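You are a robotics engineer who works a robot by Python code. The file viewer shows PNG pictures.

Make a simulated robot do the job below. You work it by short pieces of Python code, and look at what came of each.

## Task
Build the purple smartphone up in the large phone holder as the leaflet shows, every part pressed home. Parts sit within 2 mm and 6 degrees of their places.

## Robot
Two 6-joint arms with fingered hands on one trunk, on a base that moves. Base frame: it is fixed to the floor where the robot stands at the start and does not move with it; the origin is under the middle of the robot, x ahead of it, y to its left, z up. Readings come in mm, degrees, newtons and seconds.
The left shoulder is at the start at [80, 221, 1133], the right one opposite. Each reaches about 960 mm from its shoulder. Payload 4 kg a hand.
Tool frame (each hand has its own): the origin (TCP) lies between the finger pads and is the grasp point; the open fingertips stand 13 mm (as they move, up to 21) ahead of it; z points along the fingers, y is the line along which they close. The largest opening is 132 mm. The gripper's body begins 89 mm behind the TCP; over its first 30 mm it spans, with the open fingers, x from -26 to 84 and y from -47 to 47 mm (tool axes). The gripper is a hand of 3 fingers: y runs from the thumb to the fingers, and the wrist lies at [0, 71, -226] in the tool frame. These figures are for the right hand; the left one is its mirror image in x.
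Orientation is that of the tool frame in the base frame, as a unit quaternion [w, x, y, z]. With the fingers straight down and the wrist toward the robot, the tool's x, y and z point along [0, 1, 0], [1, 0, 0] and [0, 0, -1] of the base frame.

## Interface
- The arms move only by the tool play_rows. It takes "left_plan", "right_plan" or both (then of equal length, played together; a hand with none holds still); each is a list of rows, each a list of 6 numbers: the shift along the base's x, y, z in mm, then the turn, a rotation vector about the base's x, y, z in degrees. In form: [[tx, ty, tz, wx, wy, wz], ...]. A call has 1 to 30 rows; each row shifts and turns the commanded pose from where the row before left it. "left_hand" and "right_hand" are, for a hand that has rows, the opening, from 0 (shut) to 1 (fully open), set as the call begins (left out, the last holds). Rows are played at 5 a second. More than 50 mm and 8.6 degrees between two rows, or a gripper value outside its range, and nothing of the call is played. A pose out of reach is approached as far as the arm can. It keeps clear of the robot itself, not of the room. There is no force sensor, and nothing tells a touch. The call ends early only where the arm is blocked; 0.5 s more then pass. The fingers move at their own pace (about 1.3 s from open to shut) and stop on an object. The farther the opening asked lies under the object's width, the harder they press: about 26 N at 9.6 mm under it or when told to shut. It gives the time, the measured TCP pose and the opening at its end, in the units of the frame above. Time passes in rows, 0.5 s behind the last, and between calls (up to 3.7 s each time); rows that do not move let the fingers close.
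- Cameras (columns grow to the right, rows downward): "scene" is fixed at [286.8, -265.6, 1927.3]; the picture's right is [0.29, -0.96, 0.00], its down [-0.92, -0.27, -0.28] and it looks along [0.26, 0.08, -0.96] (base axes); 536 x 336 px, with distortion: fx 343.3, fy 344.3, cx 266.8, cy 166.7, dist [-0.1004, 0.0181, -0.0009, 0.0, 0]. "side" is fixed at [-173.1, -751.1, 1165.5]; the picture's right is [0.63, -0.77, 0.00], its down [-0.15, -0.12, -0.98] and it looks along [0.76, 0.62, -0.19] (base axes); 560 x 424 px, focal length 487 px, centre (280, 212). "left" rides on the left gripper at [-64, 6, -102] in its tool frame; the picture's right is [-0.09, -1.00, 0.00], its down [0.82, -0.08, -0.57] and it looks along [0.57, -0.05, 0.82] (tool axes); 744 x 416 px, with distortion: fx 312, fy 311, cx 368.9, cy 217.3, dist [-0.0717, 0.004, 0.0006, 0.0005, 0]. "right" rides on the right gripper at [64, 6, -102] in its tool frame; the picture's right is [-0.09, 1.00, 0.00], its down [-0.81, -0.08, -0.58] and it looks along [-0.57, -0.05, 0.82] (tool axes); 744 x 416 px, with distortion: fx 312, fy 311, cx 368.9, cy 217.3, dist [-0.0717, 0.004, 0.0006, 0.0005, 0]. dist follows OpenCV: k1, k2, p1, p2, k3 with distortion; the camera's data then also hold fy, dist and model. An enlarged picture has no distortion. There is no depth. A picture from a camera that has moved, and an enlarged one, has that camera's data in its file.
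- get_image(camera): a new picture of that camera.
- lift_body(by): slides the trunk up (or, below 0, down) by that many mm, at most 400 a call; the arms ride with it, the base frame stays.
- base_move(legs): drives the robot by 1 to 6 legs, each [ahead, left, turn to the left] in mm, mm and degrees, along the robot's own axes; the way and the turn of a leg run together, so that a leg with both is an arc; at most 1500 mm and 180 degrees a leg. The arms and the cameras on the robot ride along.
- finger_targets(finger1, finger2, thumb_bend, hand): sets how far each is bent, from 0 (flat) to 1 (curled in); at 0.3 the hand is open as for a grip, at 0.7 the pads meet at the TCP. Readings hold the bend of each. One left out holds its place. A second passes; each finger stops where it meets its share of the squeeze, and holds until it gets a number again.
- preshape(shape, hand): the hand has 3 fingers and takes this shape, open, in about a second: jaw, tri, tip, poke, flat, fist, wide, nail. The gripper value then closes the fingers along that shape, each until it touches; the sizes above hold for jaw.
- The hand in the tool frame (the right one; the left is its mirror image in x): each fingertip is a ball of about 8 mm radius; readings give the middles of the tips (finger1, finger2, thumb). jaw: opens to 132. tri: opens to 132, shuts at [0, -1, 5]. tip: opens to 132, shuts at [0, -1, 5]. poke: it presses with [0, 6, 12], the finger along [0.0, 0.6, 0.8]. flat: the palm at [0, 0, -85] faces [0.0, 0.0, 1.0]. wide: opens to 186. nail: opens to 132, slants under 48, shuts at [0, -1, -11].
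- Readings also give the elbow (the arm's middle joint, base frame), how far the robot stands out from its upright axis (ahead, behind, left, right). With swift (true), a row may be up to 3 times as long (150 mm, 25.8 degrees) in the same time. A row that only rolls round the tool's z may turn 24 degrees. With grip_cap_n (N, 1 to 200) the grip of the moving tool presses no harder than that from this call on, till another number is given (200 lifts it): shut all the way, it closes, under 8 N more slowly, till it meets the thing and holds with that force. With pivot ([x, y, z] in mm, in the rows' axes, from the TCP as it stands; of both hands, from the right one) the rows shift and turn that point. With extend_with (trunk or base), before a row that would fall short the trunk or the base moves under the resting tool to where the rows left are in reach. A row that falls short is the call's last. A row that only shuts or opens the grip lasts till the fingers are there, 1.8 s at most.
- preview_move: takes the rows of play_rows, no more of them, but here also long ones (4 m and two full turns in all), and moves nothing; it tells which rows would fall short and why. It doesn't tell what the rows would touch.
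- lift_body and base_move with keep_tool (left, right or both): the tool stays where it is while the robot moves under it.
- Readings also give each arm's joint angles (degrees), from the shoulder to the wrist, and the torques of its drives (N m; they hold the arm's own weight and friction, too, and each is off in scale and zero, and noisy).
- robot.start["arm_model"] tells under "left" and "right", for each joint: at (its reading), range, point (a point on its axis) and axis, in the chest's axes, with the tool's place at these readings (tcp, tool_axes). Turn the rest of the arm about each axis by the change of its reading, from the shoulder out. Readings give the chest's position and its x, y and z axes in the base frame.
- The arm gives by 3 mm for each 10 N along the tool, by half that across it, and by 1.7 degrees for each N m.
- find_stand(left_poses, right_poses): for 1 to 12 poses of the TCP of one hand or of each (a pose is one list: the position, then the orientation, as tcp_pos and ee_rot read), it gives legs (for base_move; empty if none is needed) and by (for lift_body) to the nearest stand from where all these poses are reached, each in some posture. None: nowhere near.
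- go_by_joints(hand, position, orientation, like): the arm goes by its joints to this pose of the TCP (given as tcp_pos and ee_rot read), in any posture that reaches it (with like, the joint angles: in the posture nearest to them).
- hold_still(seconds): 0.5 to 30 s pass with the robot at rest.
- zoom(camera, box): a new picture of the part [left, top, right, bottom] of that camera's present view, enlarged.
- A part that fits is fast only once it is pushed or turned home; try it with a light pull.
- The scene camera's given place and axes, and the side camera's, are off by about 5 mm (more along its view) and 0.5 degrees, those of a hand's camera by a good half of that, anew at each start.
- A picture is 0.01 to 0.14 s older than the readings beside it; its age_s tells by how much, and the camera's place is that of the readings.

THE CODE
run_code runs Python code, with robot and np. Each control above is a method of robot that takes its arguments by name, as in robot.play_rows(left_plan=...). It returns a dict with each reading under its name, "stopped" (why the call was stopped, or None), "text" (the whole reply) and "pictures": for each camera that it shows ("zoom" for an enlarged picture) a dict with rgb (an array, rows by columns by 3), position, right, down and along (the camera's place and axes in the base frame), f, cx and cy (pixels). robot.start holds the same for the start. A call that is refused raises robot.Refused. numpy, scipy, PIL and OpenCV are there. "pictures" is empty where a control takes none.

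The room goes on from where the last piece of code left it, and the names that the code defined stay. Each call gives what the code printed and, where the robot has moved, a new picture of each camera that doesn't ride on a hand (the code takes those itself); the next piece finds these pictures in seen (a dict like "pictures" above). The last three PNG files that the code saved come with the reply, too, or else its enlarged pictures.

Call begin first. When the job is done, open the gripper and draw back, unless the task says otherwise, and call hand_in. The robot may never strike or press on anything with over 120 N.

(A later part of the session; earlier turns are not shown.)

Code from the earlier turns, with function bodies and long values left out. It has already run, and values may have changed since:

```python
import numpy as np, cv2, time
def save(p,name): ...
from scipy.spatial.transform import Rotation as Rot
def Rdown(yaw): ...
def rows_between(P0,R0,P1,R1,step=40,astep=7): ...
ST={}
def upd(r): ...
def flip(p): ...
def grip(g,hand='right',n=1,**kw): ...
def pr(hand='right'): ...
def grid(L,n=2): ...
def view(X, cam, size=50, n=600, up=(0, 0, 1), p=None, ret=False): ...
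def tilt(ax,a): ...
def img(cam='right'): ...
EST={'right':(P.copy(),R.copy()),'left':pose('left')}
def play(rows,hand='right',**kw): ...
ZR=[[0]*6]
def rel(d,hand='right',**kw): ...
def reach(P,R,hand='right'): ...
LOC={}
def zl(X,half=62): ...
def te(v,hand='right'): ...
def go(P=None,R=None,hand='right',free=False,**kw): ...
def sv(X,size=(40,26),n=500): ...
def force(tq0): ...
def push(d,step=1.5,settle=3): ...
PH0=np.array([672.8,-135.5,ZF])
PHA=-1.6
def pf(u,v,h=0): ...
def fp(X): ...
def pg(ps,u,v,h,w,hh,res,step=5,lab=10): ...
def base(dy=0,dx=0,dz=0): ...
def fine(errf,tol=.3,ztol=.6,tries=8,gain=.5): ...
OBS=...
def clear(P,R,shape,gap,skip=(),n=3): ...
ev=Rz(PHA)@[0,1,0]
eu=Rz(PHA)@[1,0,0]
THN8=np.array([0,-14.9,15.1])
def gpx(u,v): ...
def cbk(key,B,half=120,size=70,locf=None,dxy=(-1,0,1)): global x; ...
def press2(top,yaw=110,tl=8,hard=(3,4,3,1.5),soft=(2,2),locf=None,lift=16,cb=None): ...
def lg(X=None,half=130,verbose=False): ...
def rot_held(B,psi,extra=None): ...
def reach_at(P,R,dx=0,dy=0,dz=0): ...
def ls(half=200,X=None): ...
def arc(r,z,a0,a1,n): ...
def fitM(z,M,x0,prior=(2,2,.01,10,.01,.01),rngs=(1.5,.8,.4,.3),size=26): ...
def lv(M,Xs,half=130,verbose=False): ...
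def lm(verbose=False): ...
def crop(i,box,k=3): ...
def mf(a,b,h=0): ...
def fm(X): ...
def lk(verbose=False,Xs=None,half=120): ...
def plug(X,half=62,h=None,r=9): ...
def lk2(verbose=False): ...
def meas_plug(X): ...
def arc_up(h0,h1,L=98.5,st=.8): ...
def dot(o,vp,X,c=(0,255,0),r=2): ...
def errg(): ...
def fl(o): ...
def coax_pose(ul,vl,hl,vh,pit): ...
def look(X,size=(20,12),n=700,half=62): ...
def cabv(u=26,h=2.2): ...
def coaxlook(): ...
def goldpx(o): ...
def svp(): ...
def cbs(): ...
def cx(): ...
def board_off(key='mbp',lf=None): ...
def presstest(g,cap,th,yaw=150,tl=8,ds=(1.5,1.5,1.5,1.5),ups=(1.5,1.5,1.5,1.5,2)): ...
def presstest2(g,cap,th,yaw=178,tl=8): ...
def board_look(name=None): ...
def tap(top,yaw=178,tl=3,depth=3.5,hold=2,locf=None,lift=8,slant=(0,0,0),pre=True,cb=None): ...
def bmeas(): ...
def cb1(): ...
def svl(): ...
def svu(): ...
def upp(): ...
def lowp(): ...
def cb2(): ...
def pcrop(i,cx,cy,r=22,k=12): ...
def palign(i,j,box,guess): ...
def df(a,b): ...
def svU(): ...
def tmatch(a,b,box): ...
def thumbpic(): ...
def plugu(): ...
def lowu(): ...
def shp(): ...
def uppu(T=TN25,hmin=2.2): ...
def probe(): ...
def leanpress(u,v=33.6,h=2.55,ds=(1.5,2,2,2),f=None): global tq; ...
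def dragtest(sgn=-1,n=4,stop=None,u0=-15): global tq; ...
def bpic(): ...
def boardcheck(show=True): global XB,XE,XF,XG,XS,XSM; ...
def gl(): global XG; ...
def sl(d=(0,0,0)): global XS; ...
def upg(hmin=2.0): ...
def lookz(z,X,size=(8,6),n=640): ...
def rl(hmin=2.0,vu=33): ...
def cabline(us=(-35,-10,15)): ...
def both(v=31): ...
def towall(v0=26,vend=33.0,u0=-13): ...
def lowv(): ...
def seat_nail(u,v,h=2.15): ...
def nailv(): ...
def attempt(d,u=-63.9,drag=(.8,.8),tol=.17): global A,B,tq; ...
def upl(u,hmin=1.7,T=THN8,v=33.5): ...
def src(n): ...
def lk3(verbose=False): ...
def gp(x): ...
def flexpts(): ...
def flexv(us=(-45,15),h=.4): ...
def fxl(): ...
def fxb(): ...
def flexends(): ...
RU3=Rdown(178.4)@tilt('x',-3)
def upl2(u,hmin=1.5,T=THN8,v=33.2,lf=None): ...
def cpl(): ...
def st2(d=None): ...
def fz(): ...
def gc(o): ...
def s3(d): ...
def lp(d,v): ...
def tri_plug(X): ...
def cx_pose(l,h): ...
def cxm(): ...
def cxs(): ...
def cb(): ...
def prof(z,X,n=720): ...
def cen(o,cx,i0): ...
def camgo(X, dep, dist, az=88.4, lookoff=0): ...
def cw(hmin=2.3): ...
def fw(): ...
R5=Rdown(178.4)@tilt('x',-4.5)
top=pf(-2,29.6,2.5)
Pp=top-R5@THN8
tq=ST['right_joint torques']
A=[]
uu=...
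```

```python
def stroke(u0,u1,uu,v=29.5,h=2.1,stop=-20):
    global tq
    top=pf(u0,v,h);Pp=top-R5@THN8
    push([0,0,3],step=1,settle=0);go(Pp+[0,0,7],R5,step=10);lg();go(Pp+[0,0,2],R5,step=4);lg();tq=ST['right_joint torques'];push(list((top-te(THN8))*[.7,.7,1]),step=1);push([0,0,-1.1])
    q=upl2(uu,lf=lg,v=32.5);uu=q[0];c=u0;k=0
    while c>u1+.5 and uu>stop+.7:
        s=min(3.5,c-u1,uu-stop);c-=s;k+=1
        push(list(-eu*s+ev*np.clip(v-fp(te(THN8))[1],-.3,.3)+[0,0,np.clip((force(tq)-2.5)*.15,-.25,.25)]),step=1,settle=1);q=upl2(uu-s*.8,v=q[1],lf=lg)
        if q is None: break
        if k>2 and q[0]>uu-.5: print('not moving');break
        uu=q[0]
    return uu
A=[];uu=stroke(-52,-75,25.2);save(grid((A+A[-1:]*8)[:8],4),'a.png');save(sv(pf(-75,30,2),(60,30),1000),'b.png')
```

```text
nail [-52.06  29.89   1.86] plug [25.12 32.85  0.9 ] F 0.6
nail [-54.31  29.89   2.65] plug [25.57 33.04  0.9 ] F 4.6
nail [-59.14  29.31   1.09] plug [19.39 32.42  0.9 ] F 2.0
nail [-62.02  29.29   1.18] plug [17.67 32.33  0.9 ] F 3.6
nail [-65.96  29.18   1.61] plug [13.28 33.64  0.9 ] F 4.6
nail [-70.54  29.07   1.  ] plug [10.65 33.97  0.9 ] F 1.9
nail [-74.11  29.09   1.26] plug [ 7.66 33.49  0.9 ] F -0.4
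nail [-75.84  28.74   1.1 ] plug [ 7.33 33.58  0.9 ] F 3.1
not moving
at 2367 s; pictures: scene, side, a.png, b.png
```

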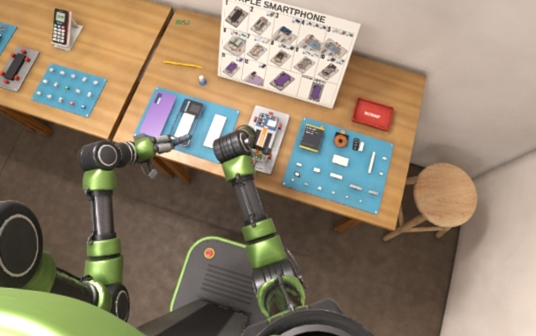

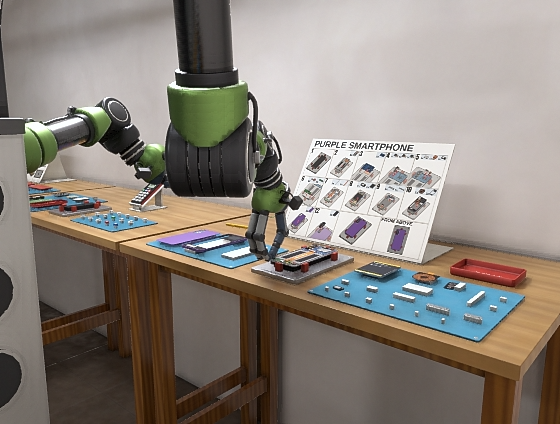

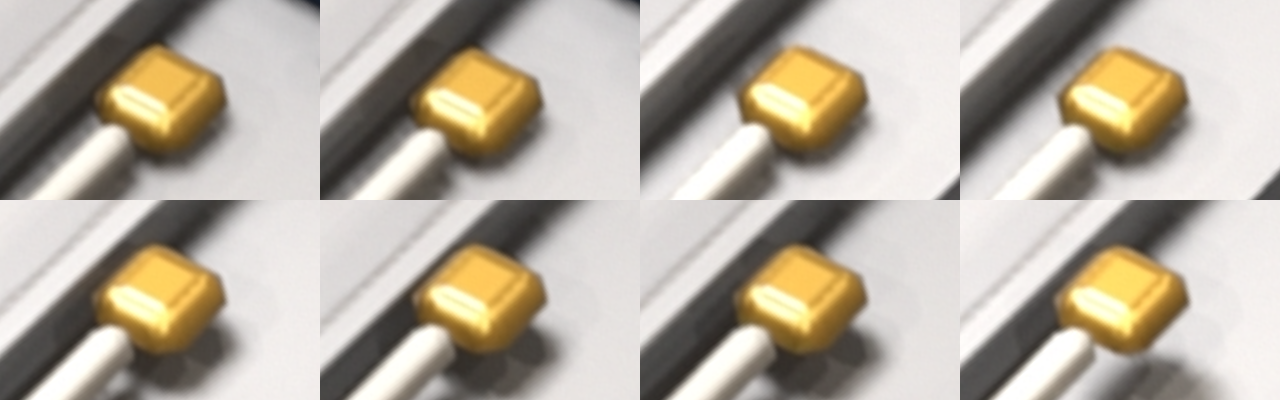

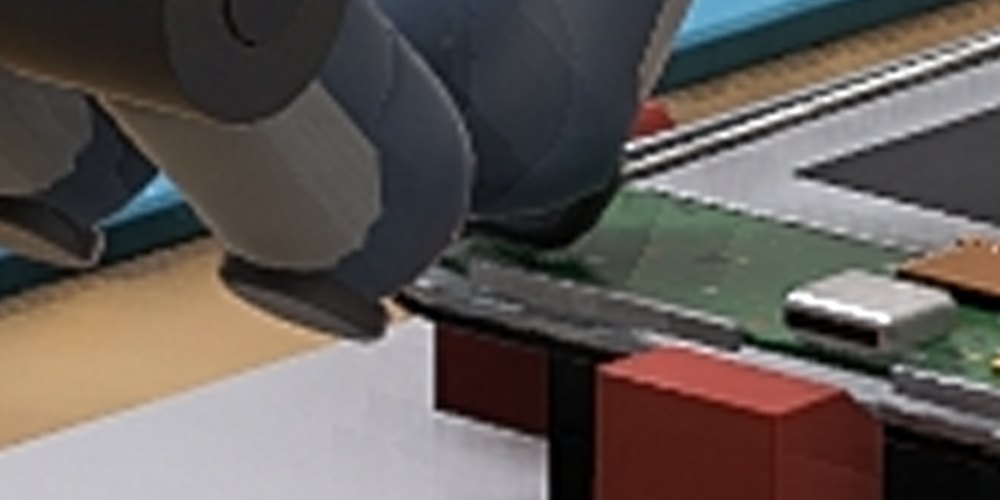

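```python
A=[];uu=stroke(-53,-75,6.5,h=2.0)
if uu>-18: uu=stroke(-56,-75,uu-1,h=2.0)
push([0,0,3.5],step=1,settle=1);rel([0,0,10],step=5);lg()
a=pg([zl(pf(-95,31,1.6),150)],-92,31,1.6,30,64,.08,2,10);save(a,'a.png');save(sv(pf(-85,30,2),(70,35),1000),'b.png')
```

```text
nail [-52.88  29.41   1.48] plug [ 5.27 32.67  0.9 ] F 3.1
nail [-55.36  29.67   2.7 ] plug [ 4.63 33.36  0.9 ] F 7.6
nail [-59.87  29.48   1.89] plug [-1.73 32.86  0.9 ] F 5.4
nail [-63.77  29.4    2.4 ] plug [-4.51 34.04  0.9 ] F 3.7
nail [-67.1   28.74   1.97] plug [-7.97 33.55  0.9 ] F 3.4
nail [-70.39  29.31   2.39] plug [-10.03  34.     0.9 ] F 5.7
nail [-74.58  28.34   1.91] plug [-12.14  33.47   0.9 ] F 3.5
nail [-75.23  29.28   2.43] plug [-11.99  33.52   0.9 ] F 1.7
not moving
nail [-55.72  30.03   2.08] plug [-12.12  33.48   0.9 ] F 2.1
nail [-58.91  29.42   2.42] plug [-12.98  32.21   0.9 ] F 3.3
nail [-62.62  29.3    1.55] plug [-18.33  32.16   0.9 ] F 3.3
nail [-64.12  29.5    2.  ] plug [-18.32  32.37   0.9 ] F 4.2
not moving
at 2392 s; pictures: scene, side, a.png, b.png
```

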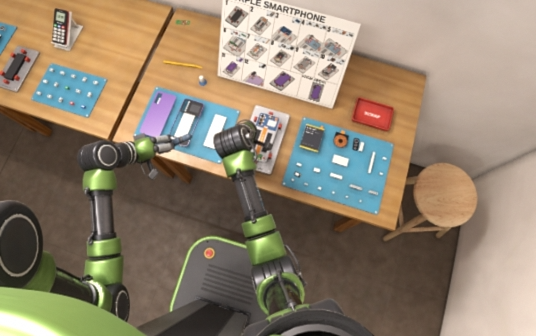

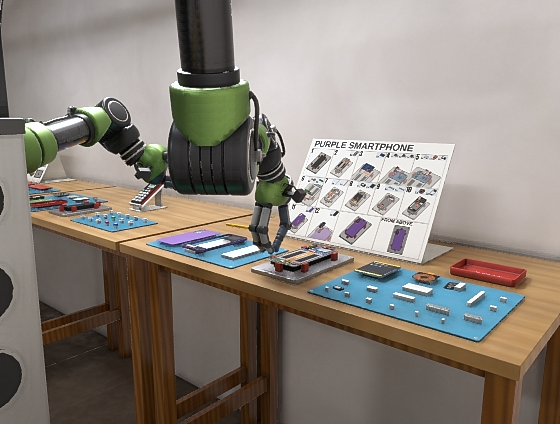

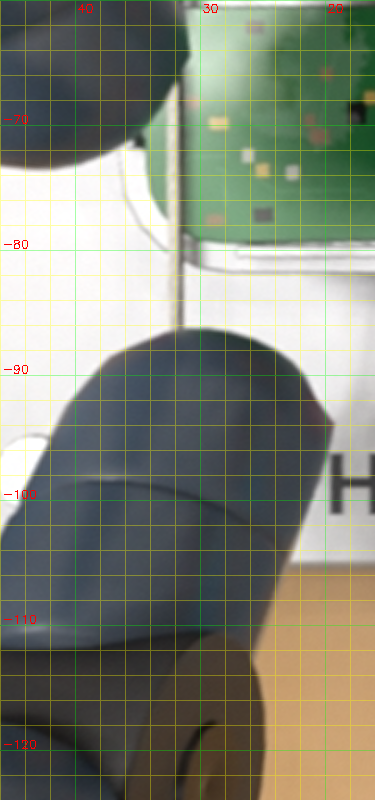

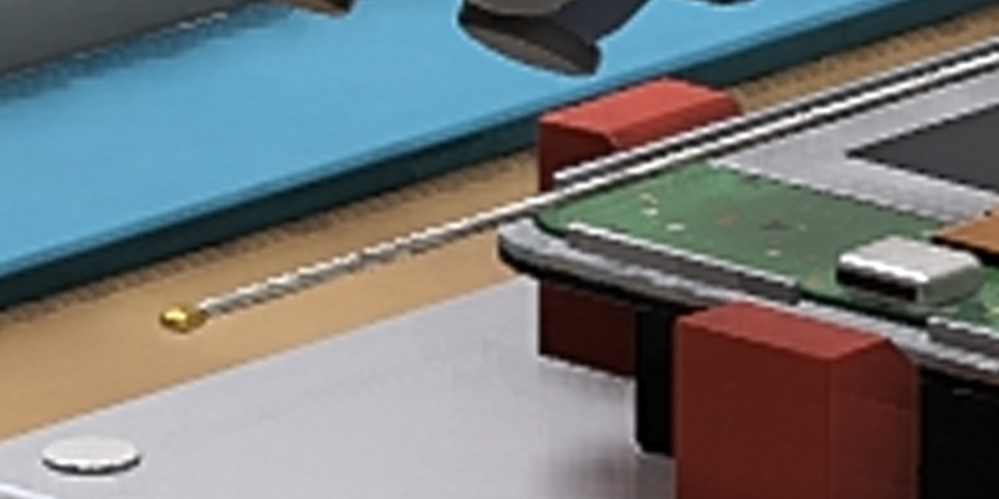

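```python
A=[];uu=stroke(-61,-72,-18.3,h=2.0,stop=-23.2)
push([0,0,3.5],step=.8,settle=1);rel([0,0,25],step=6);base(dz=35)
go(pf(-75,30,40),Rdown(130),step=10,astep=8,right_hand=.4,settle=0);go(pf(-80,33,30),Rdown(92),step=10,astep=8);lg(verbose=True)
def ends(hl=1.5,ul=-119):
    l_=plug(pf(ul,32,hl),r=7);u_=plug(pf(ul+96.4,32.5,hl),r=6);print(fp(l_),fp(u_),np.linalg.norm(l_-u_));return l_,u_
l_,u_=ends();save(grid([look(l_,(10,8),500),look(u_,(10,8),500),sv(l_,(10,8),500)],3),'a.png');save(flip(LOC['p']),'b.png')
```

```text
nail [-60.76  29.24   1.92] plug [-18.27  32.45   0.9 ] F 5.1
nail [-63.54  30.14   2.25] plug [-20.3   32.77   0.9 ] F 6.4
nail [-67.1   29.44   1.74] plug [-23.63  33.27   0.9 ] F 3.3
chest [ 112.3 -117.6 1519.8]
loc n 36 [-0.09  1.19 -0.57  0.01  0.03 -0.11] res 0.016
[-121.3    31.94    1.5 ] [-23.86  32.96   1.5 ] 97.4410644876892
at 2408 s; pictures: scene, side, a.png, b.png
```

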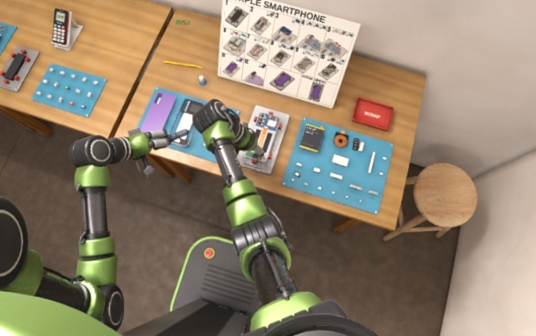

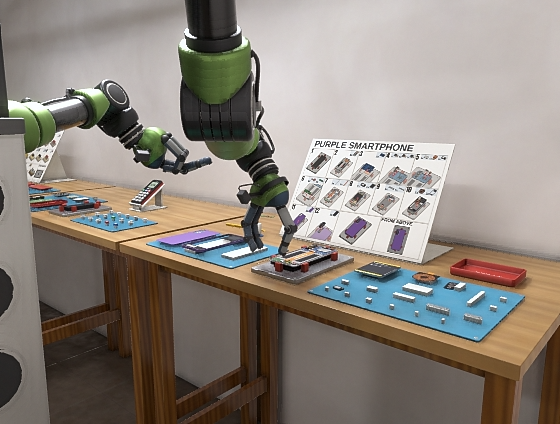

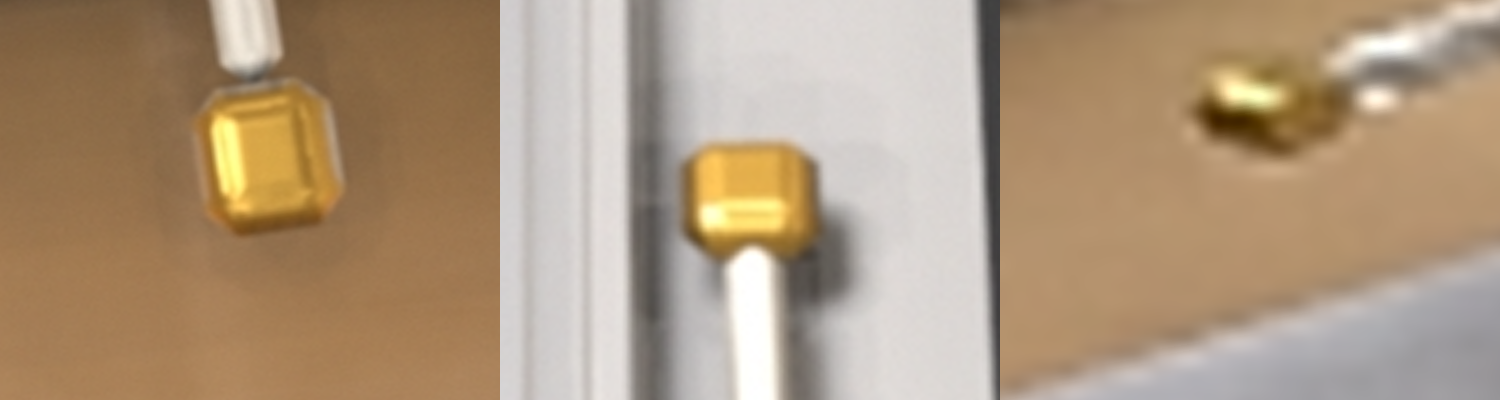

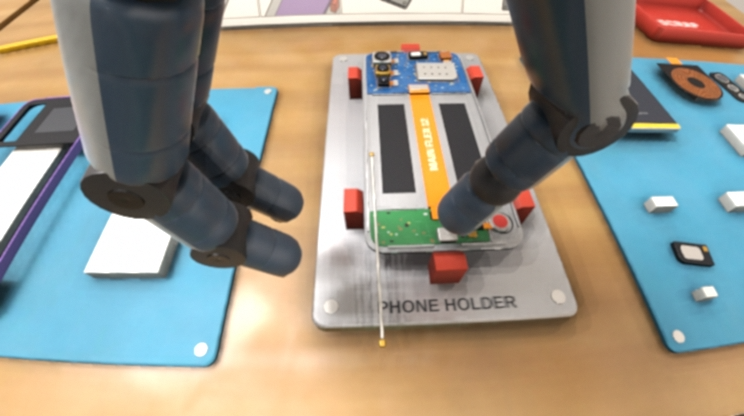

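```python
OBS['plate']=(PH0[0],PH0[1],220,125,PHA,852.0)
Lo=pf(-120.3,31.75,1.55);Up=pf(-23.9,32.96,1.55);dc=(Up-Lo)/np.linalg.norm(Up-Lo);yawc=np.degrees(np.arctan2(dc[1],dc[0]));G=Lo+dc*16.8;GB=np.array([0,-.5,4.65])
def gpose(t,G=G,yw=None): R=Rdown((yawc if yw is None else yw)+90)@tilt('x',t);return G-R@GB,R
for t in (5,0,-30,-55,-65):
    P,R=gpose(t);P=P+[0,0,4*(t<-10)];print(t,round(reach(P,R)[0]),clear(P,R,'jaw',0,n=2),clear(P,R,'jaw',7,n=2))
P,R=gpose(0);grip(.1,grip_cap_n=4);go(P+[0,0,20],R,step=8);lg();go(P+[0,0,6],R,step=4);lg()
fine(lambda:(lg() and P-EST['right'][0]),tol=.4,ztol=.4,gain=.7,tries=6)
z=zl(G,90);o=z['rgb'].copy();dot(o,z,[Lo+dc*s for s in np.arange(0,50,3)],(255,0,0));dot(o,z,[te(GB+[s,0,0]) for s in(-12,0,12)],(0,255,0),3);save(fl(o),'a.png');save(sv(G,(60,36),900),'b.png')
```

```text
5 5 [(2.4, 'floor', 'f2'), (4.8, 'plate', 'f2n')] [(4.2, 'floor', 'f2'), (4.5, 'plate', 'f2n')]
0 7 [(2.5, 'floor', 'f2'), (5.3, 'plate', 'thn')] [(4.3, 'floor', 'f2'), (5.3, 'plate', 'thn')]
-30 22 [(5.2, 'cl6', 'th'), (6.0, 'floor', 'f2')] [(3.7, 'cl6', 'th'), (4.4, 'plate', 'thn')]
-55 36 [(2.6, 'cl6', 'th'), (4.8, 'plate', 'th')] [(2.0, 'plate', 'th'), (2.6, 'cl6', 'th')]
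-65 41 [(-2.6, 'plate', 'th'), (2.6, 'cl6', 'th')] [(-5.8, 'plate', 'th'), (2.6, 'cl6', 'th')]
  e [ 0.72 -0.02 -5.63];  e [ 0.37  0.17 -2.02];  e [-0.39 -0.31 -0.12]; ok
at 2415 s; pictures: scene, side, a.png, b.png
```

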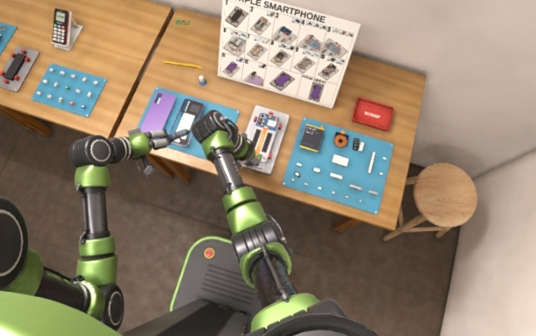

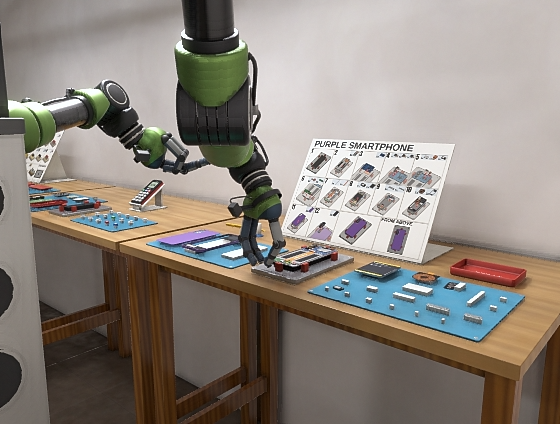

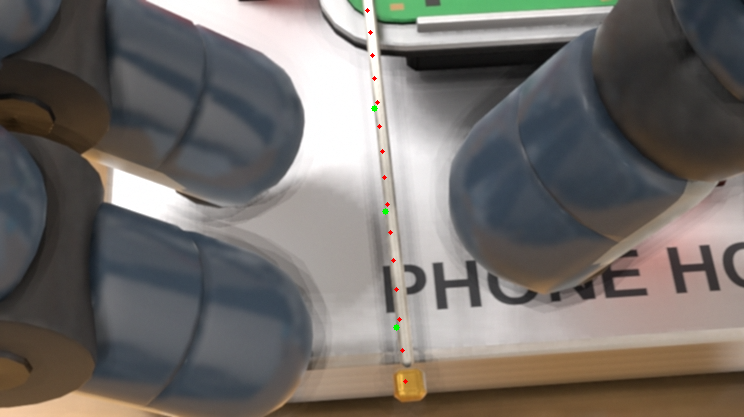

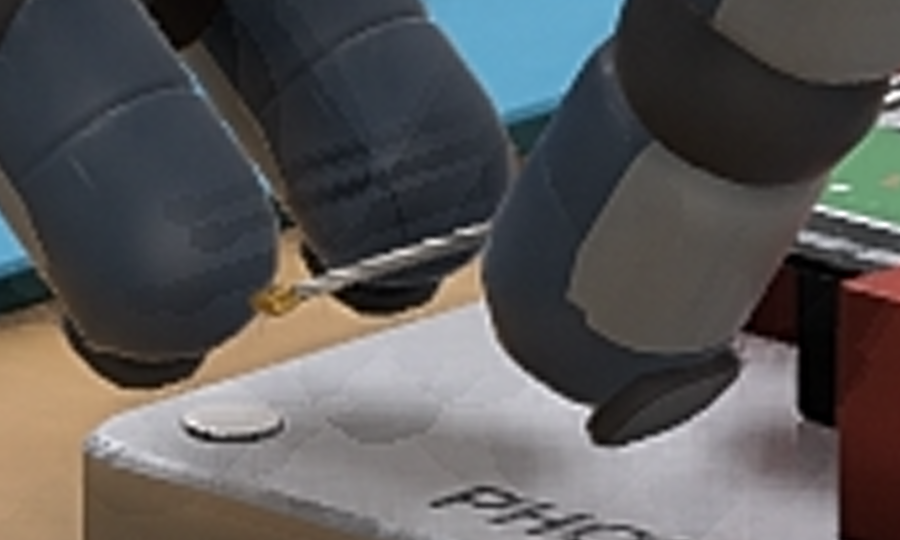

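```python
push(list(eu*.7-ev*.3),step=.5);grip(.04);grip(0,grip_cap_n=4,n=1);grip(0,n=3);pr();lg()
def lk2p():
    l_=te(GB+[17.5,0,0]);u_=plug(te(GB+[-79,0,0]),r=5);print('up',None if u_ is None else fp(u_),'pred',fp(te(GB+[-79,0,0])));A.extend([look(l_,(10,8),400),look(te(GB+[-79,0,0]) if u_ is None else u_,(10,8),400),sv(pf(-70,32,4),(90,72*.25),1600)[::4,::4].repeat(4,0)[:320] if False else sv(te(GB+[-79,0,0]),(15,12),400)])
A=[];lk2p();push([0,0,4],step=1);lg();lk2p();save(grid([a[:320] for a in A],3),'a.png');save(sv(pf(-70,32,4),(100,50),1200),'b.png')
```

```text
[571.3, -102.3, 872.4] 0.0 jaw [0.7, 0.7, 0.71] [[11.9, 8.0, 4.8], [-12.5, 8.4, 5.7], [0.1, -7.4, 3.2]]
up [-23.89  33.81   1.41] pred [-23.63  32.52   1.41]
up [-24.11  34.06   5.53] pred [-23.32  32.73   5.53]
at 2421 s; pictures: scene, side, a.png, b.png
```

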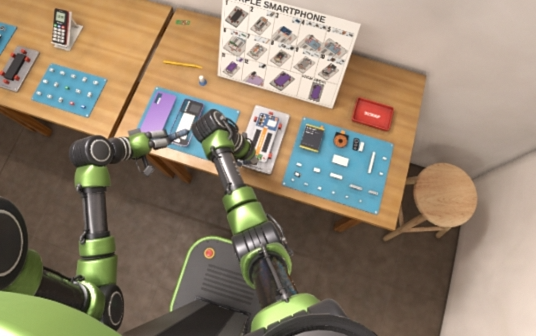

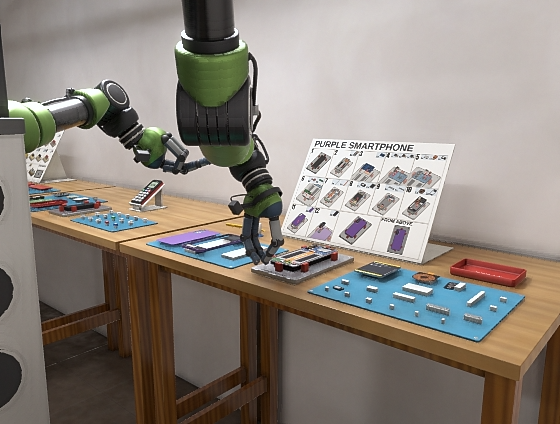

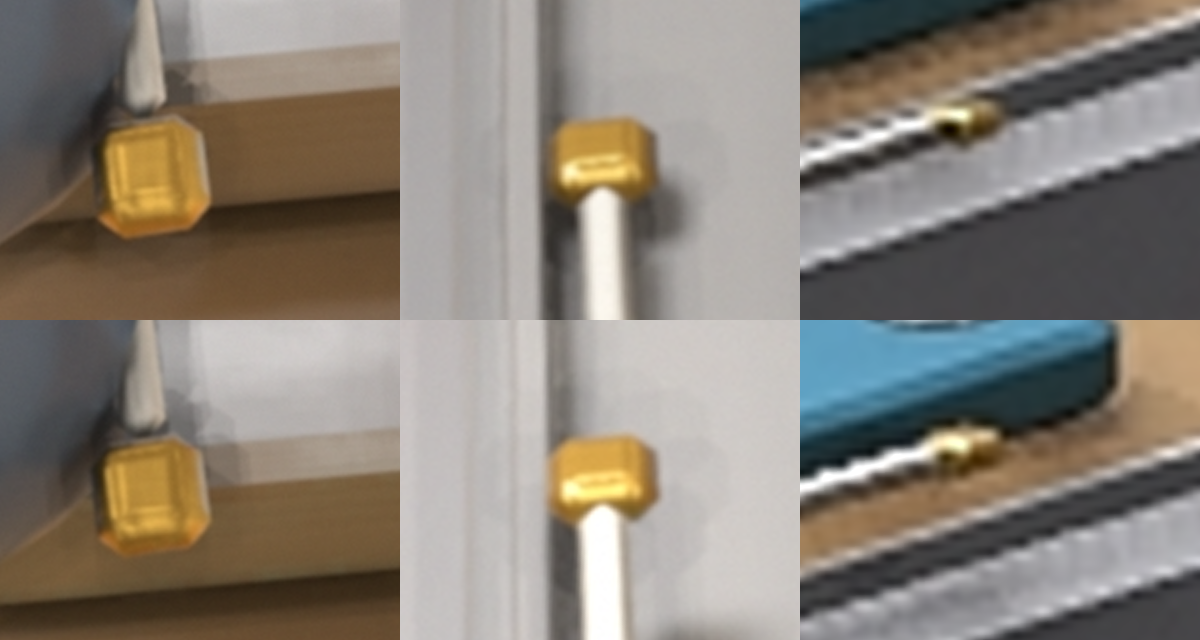

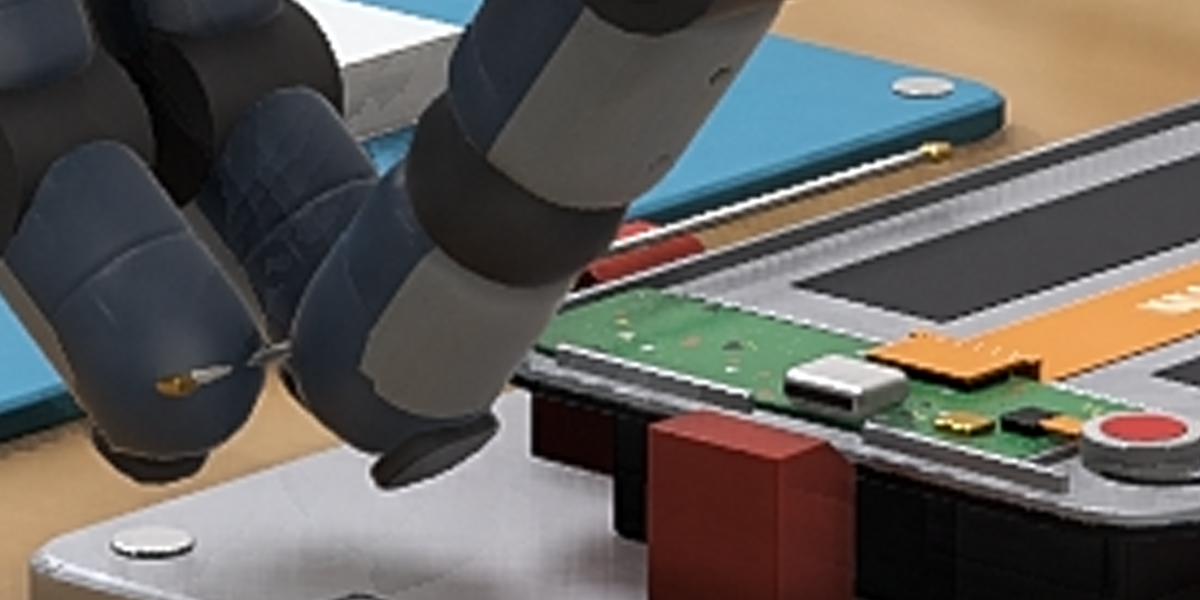

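```python
P,R=EST['right'];HT=R.T@(pf(-24.1,34.05,5.5)-P);GT=GB+[0,.1,0];print(HT)
def cpose2(t,g,h):
    # hand tilted by t about the cable, grip point at g, upper plug toward h
    d0=(HT-GT)/np.linalg.norm(HT-GT);d1=(h-g)/np.linalg.norm(h-g);R1=Rdown(90+np.degrees(np.arctan2(d1[1],d1[0])))@tilt('x',t);a=R1@d0
    R2=Rot.from_rotvec(np.cross(a,d1)).as_matrix()@R1;return g-R2@GT,R2
def roll_to(ts,g,h):
    rows=[];P0,R0=EST['right']
    for t in ts:
        P,R=cpose2(t,g,h);rows+=rows_between(P0,R0,P,R,10,8);P0,R0=P,R
    play(rows+ZR*3)
g=pf(-103,31.3,6.2);h=pf(-24,31.3,4.6)
for t in (-55,-60): P,R=cpose2(t,g,h);print(t,reach(P,R)[0],clear(P,R,'jaw',0,n=2),clear(P,R,'jaw',5,n=2))
roll_to(np.arange(0,-31,-5),g,h);lg(verbose=True);roll_to(np.arange(-30,-61,-5),g,h);pr()
try: lg(verbose=True)
except Exception as e: print(e)
print(fp(te(GT)),fp(te(HT)))
save(grid([look(te(GT+[17.5,0,0]),(10,8),500),look(te(HT),(10,8),500),sv(te(HT),(15,12),500)],3),'a.png');save(sv(pf(-70,32,4),(100,50),1200),'b.png');save(LOC['p'],'c.png')
```

```text
[-78.24   0.83   4.69]
-55 34.869665174834026 [(3.0, 'cl6', 'th'), (5.4, 'plate', 'th')] [(3.0, 'cl6', 'th'), (3.4, 'plate', 'th')]
-60 37.33147198531333 [(2.9, 'plate', 'th'), (3.0, 'cl6', 'th')] [(0.7, 'plate', 'th'), (3.1, 'cl6', 'th')]
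loc n 44 [-0.1  -0.33  0.2  -0.03  0.01 -0.03] res 0.013
[569.9, -107.1, 875.2] 0.0 jaw [0.7, 0.7, 0.7] [[12.8, 6.6, 5.2], [-11.9, 7.7, 5.1], [-0.4, -8.5, 4.8]]
loc n 45 [-0.28 -0.5  -0.37  0.06 -0.04 -0.02] res 0.02
[-103.21   30.82    5.95] [-24.98  30.85   4.24]
at 2425 s; pictures: scene, side, a.png, b.png, c.png
```

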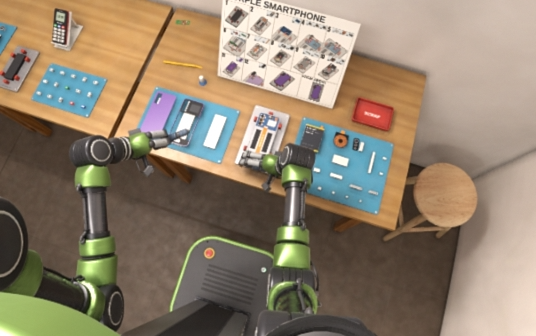

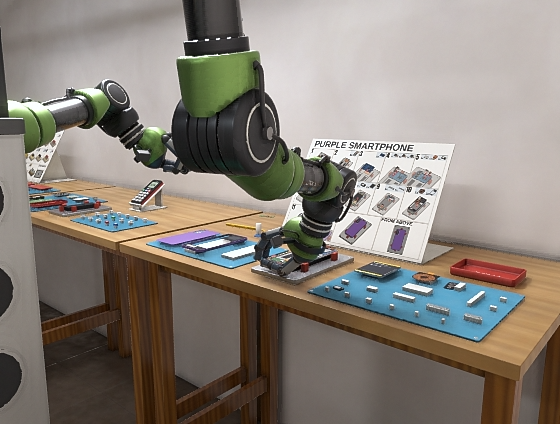

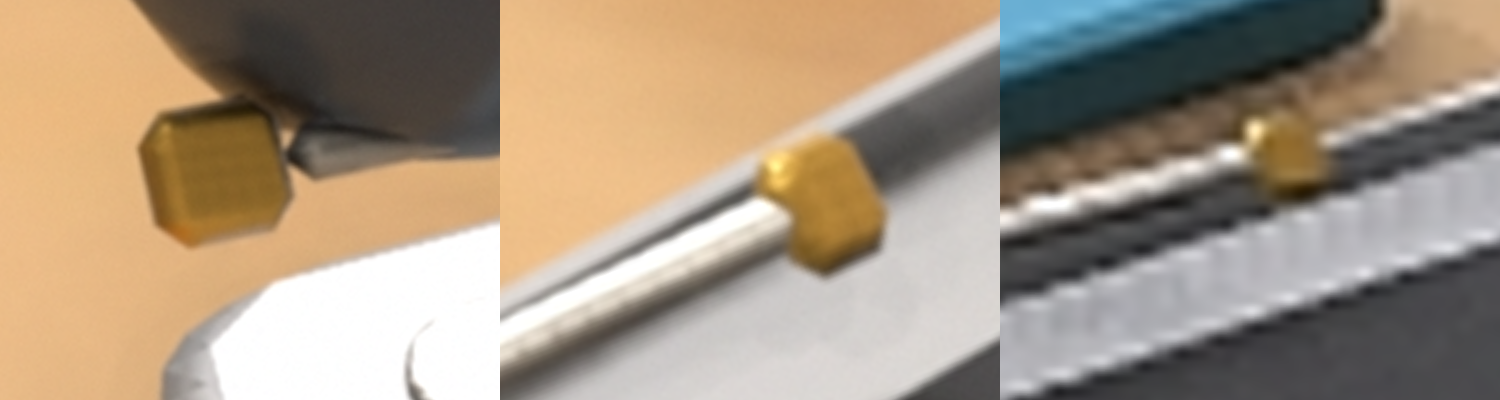

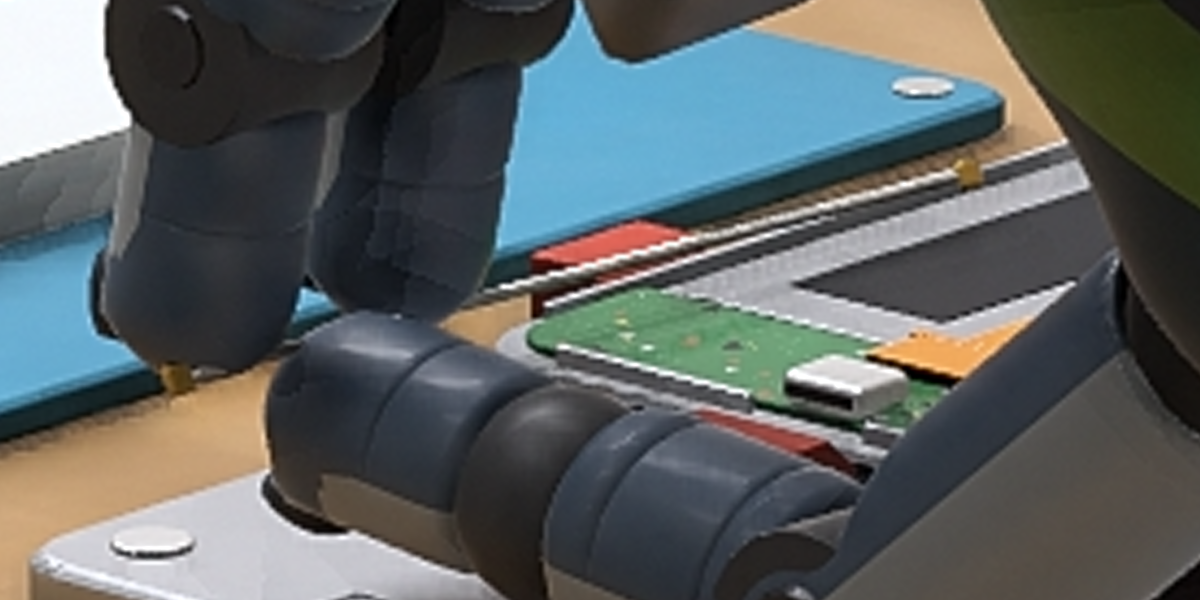

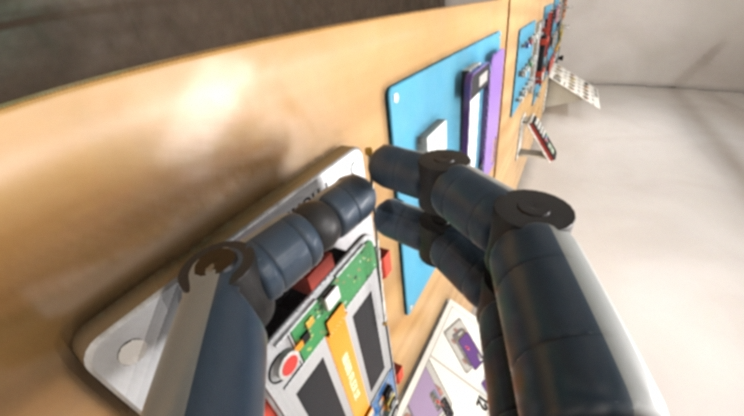

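```python
g=pf(-103,31.5,3.4);h=pf(-24,31.5,2.6);P,R=cpose2(-57,g,h);go(P,R,step=1,astep=1);lg();tq=ST['right_joint torques'];print(fp(te(GT)),fp(te(HT)))
B=[sv(pf(-92,25,-4),(70,35),800)]
g=pf(-103,31.5,2.0);h=pf(-24,31.5,1.9);P,R=cpose2(-57,g,h);print(clear(P,R,'jaw',0,n=2));go(P,R,step=.6,astep=1);lg();print(fp(te(GT)),fp(te(HT)),force(tq))
B.append(sv(pf(-92,25,-4),(70,35),800));save(grid(B),'b.png')
save(grid([look(te(GT+[17.5,0,0]),(10,8),500),look(pf(-75,31.5,1.7),(15,12),500),look(te(HT),(10,8),500)],3),'a.png')
```

```text
[-102.47   31.63    3.17] [-24.22  31.39   2.32]
[(1.0, 'plate', 'th'), (2.9, 'cl6', 'th')]
[-102.57   31.52    2.61] [-24.33  31.22   2.34] 2.1056046693008237
at 2428 s; pictures: scene, side, b.png, a.png
```

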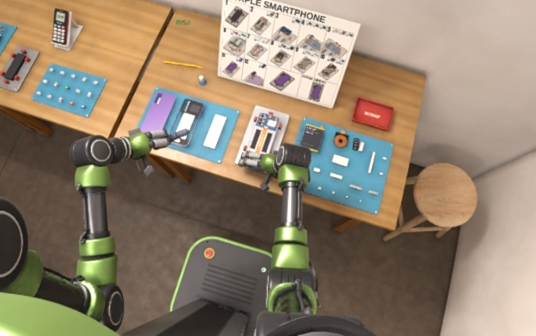

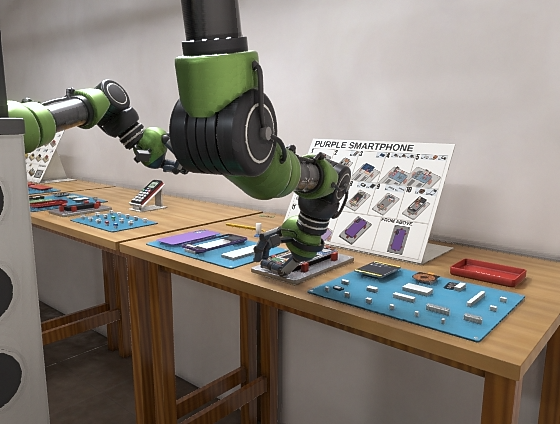

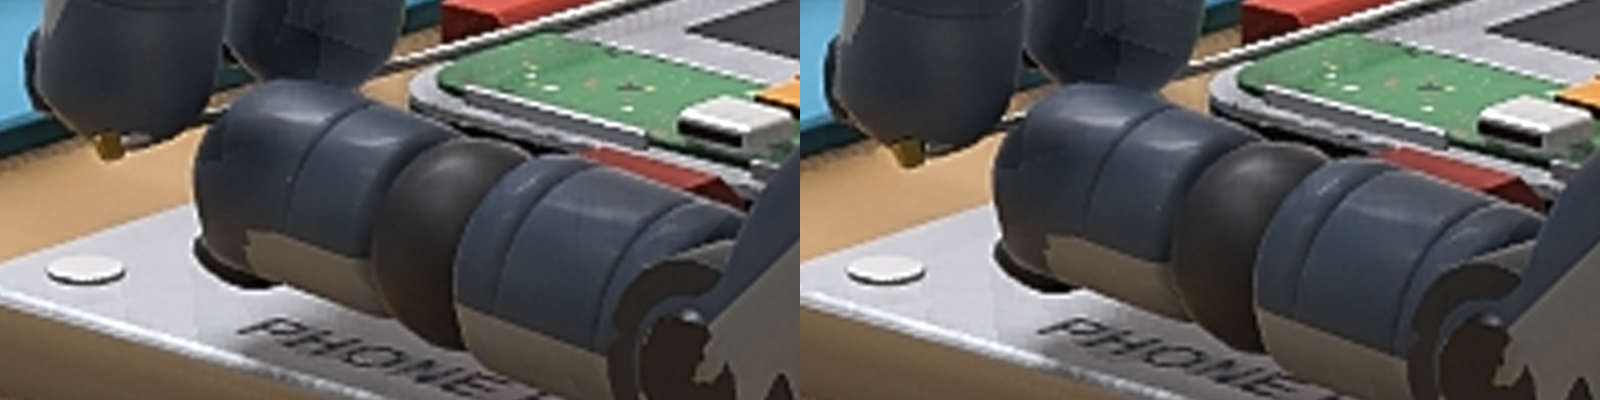

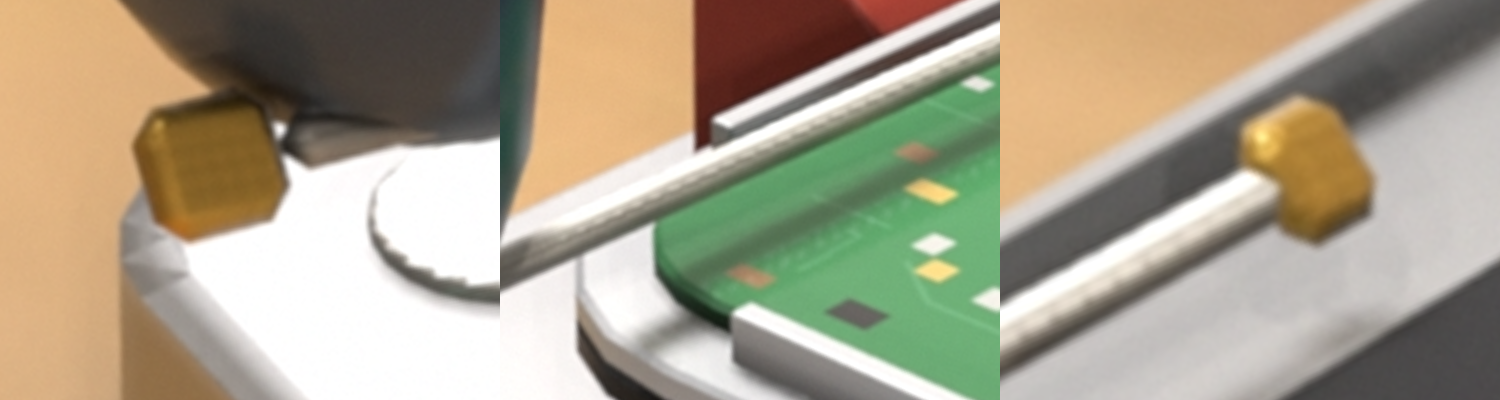

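```python
push([0,0,1]);g=pf(-103,31.5,2.6);h=pf(-24,31.5,2.2);P,R=cpose2(-51,g,h);go(P,R,step=1,astep=2);lg()
g=pf(-103,31.5,1.6);h=pf(-24,31.5,1.5);P,R=cpose2(-51,g,h);go(P,R,step=.6,astep=1);lg();print(fp(te(GT)),fp(te(HT)),force(tq))
def t3(): return [look(pf(-120,31.5,1.6),(12,9),400),look(pf(-75,31.5,1.7),(12,9),400),look(pf(-24,31.5,1.6),(12,9),400)]
A=t3();upd(robot.finger_targets(finger1=.66,finger2=.66,hand='right'));pr();lg();A+=t3();save(grid(A,3),'a.png')
```

```text
[-102.97   31.66    1.26] [-24.73  31.99   0.96] -2.5532048018301445
[570.6, -104.8, 870.5] 9.0 fingers [0.67, 0.66, 0.7] [[11.8, 13.3, 5.9], [-12.0, 13.8, 5.0], [0.1, -8.3, 4.1]]
at 2433 s; pictures: scene, side, a.png
```

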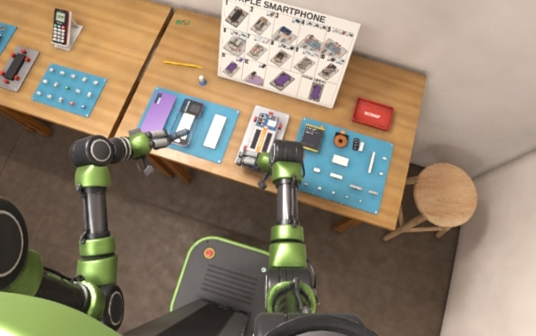

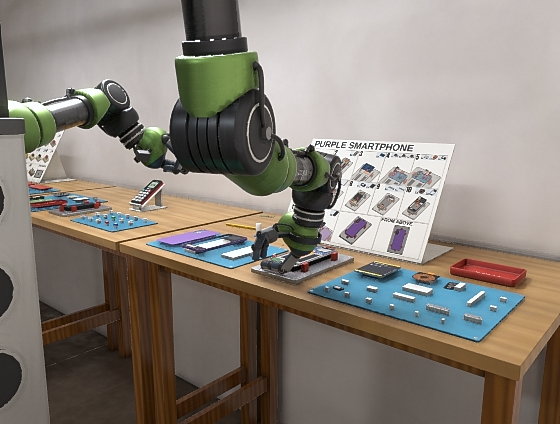

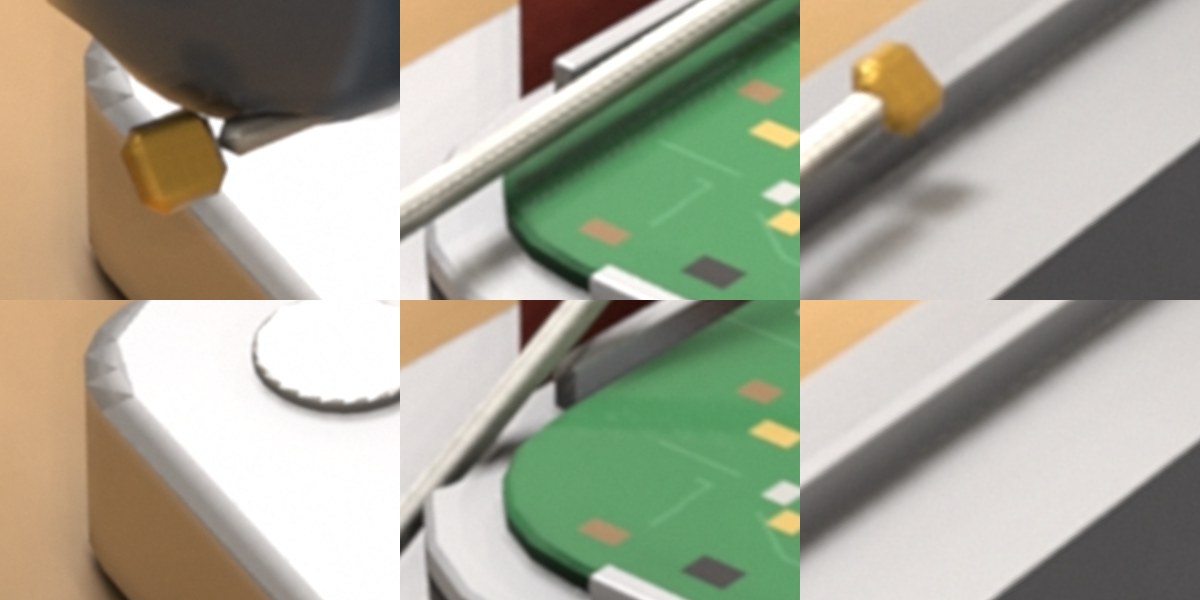

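```python
save(img(),'c.png');save(sv(pf(-80,35,0),(120,70),1400),'b.png');save(zl(pf(-85,35,0),170),'a.png')
```

```text
at 2433 s; pictures: c.png, b.png, a.png
```

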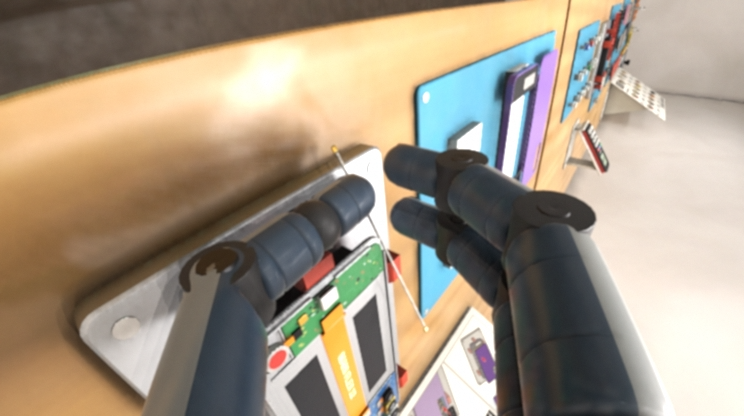

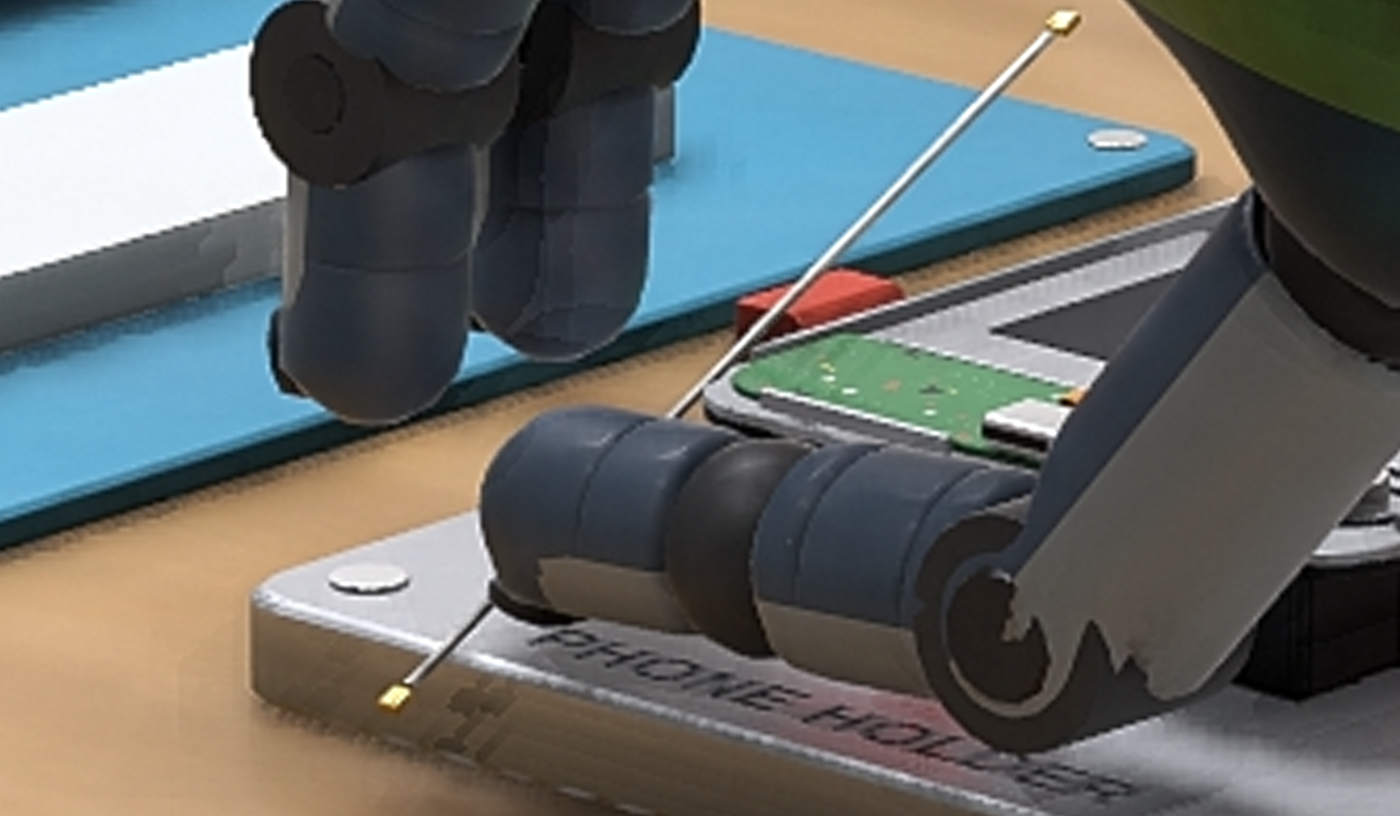

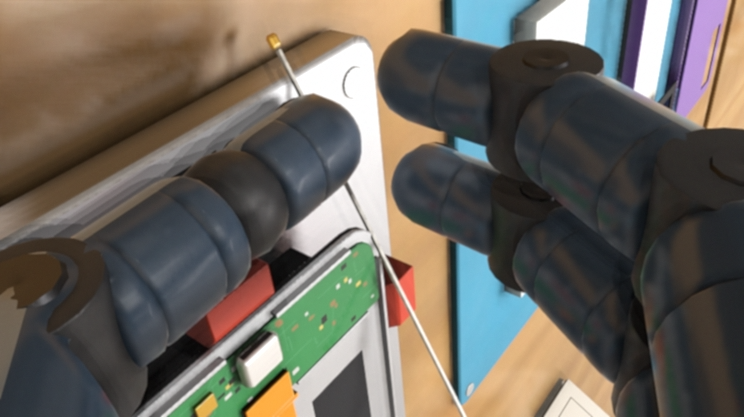

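```python
def ray(p,uv):
    d=np.array(p['along'])+np.array(p['right'])*(uv[0]-p['cx'])/p['f']+np.array(p['down'])*(uv[1]-p['cy'])/p['f'];return np.array(p['position'],float),d/np.linalg.norm(d)
def tri(rays):
    A_=sum(np.eye(3)-np.outer(d,d) for c,d in rays);b=sum((np.eye(3)-np.outer(d,d))@c for c,d in rays);X=np.linalg.solve(A_,b);return X,[round(float(np.linalg.norm(np.cross(X-c,d))),2) for c,d in rays]
lg();vp=view(pf(-80,35,0),'side',(120,70),1400,ret=True)
def gold(z,uv,r=40):
    x0,y0=int(uv[0])-r,int(uv[1])-r;o=z['rgb'][max(y0,0):y0+2*r,max(x0,0):x0+2*r].astype(float);w=np.clip(o[...,0]-o[...,2]-95,0,None);yy,xx=np.nonzero(w>0);return np.array([max(x0,0)+(xx.min()+xx.max())/2,max(y0,0)+(yy.min()+yy.max())/2])
O=[];E=[]
for uv,g0 in (((395,697),pf(-122,33,-19)),((1063,22),pf(-33,42,20))):
    c,d=ray(vp,(uv[0],uv[1]+13));z=zl(g0,90);o=z['rgb'].copy()
    ts=np.linalg.norm(g0-c)+np.arange(-15,16,1.);dot(o,z,[c+d*t for t in ts],(255,0,0),1);O.append(o);E.append((c,d,z))
save(np.vstack(O),'a.png')
```

```text
at 2433 s; pictures: a.png
```

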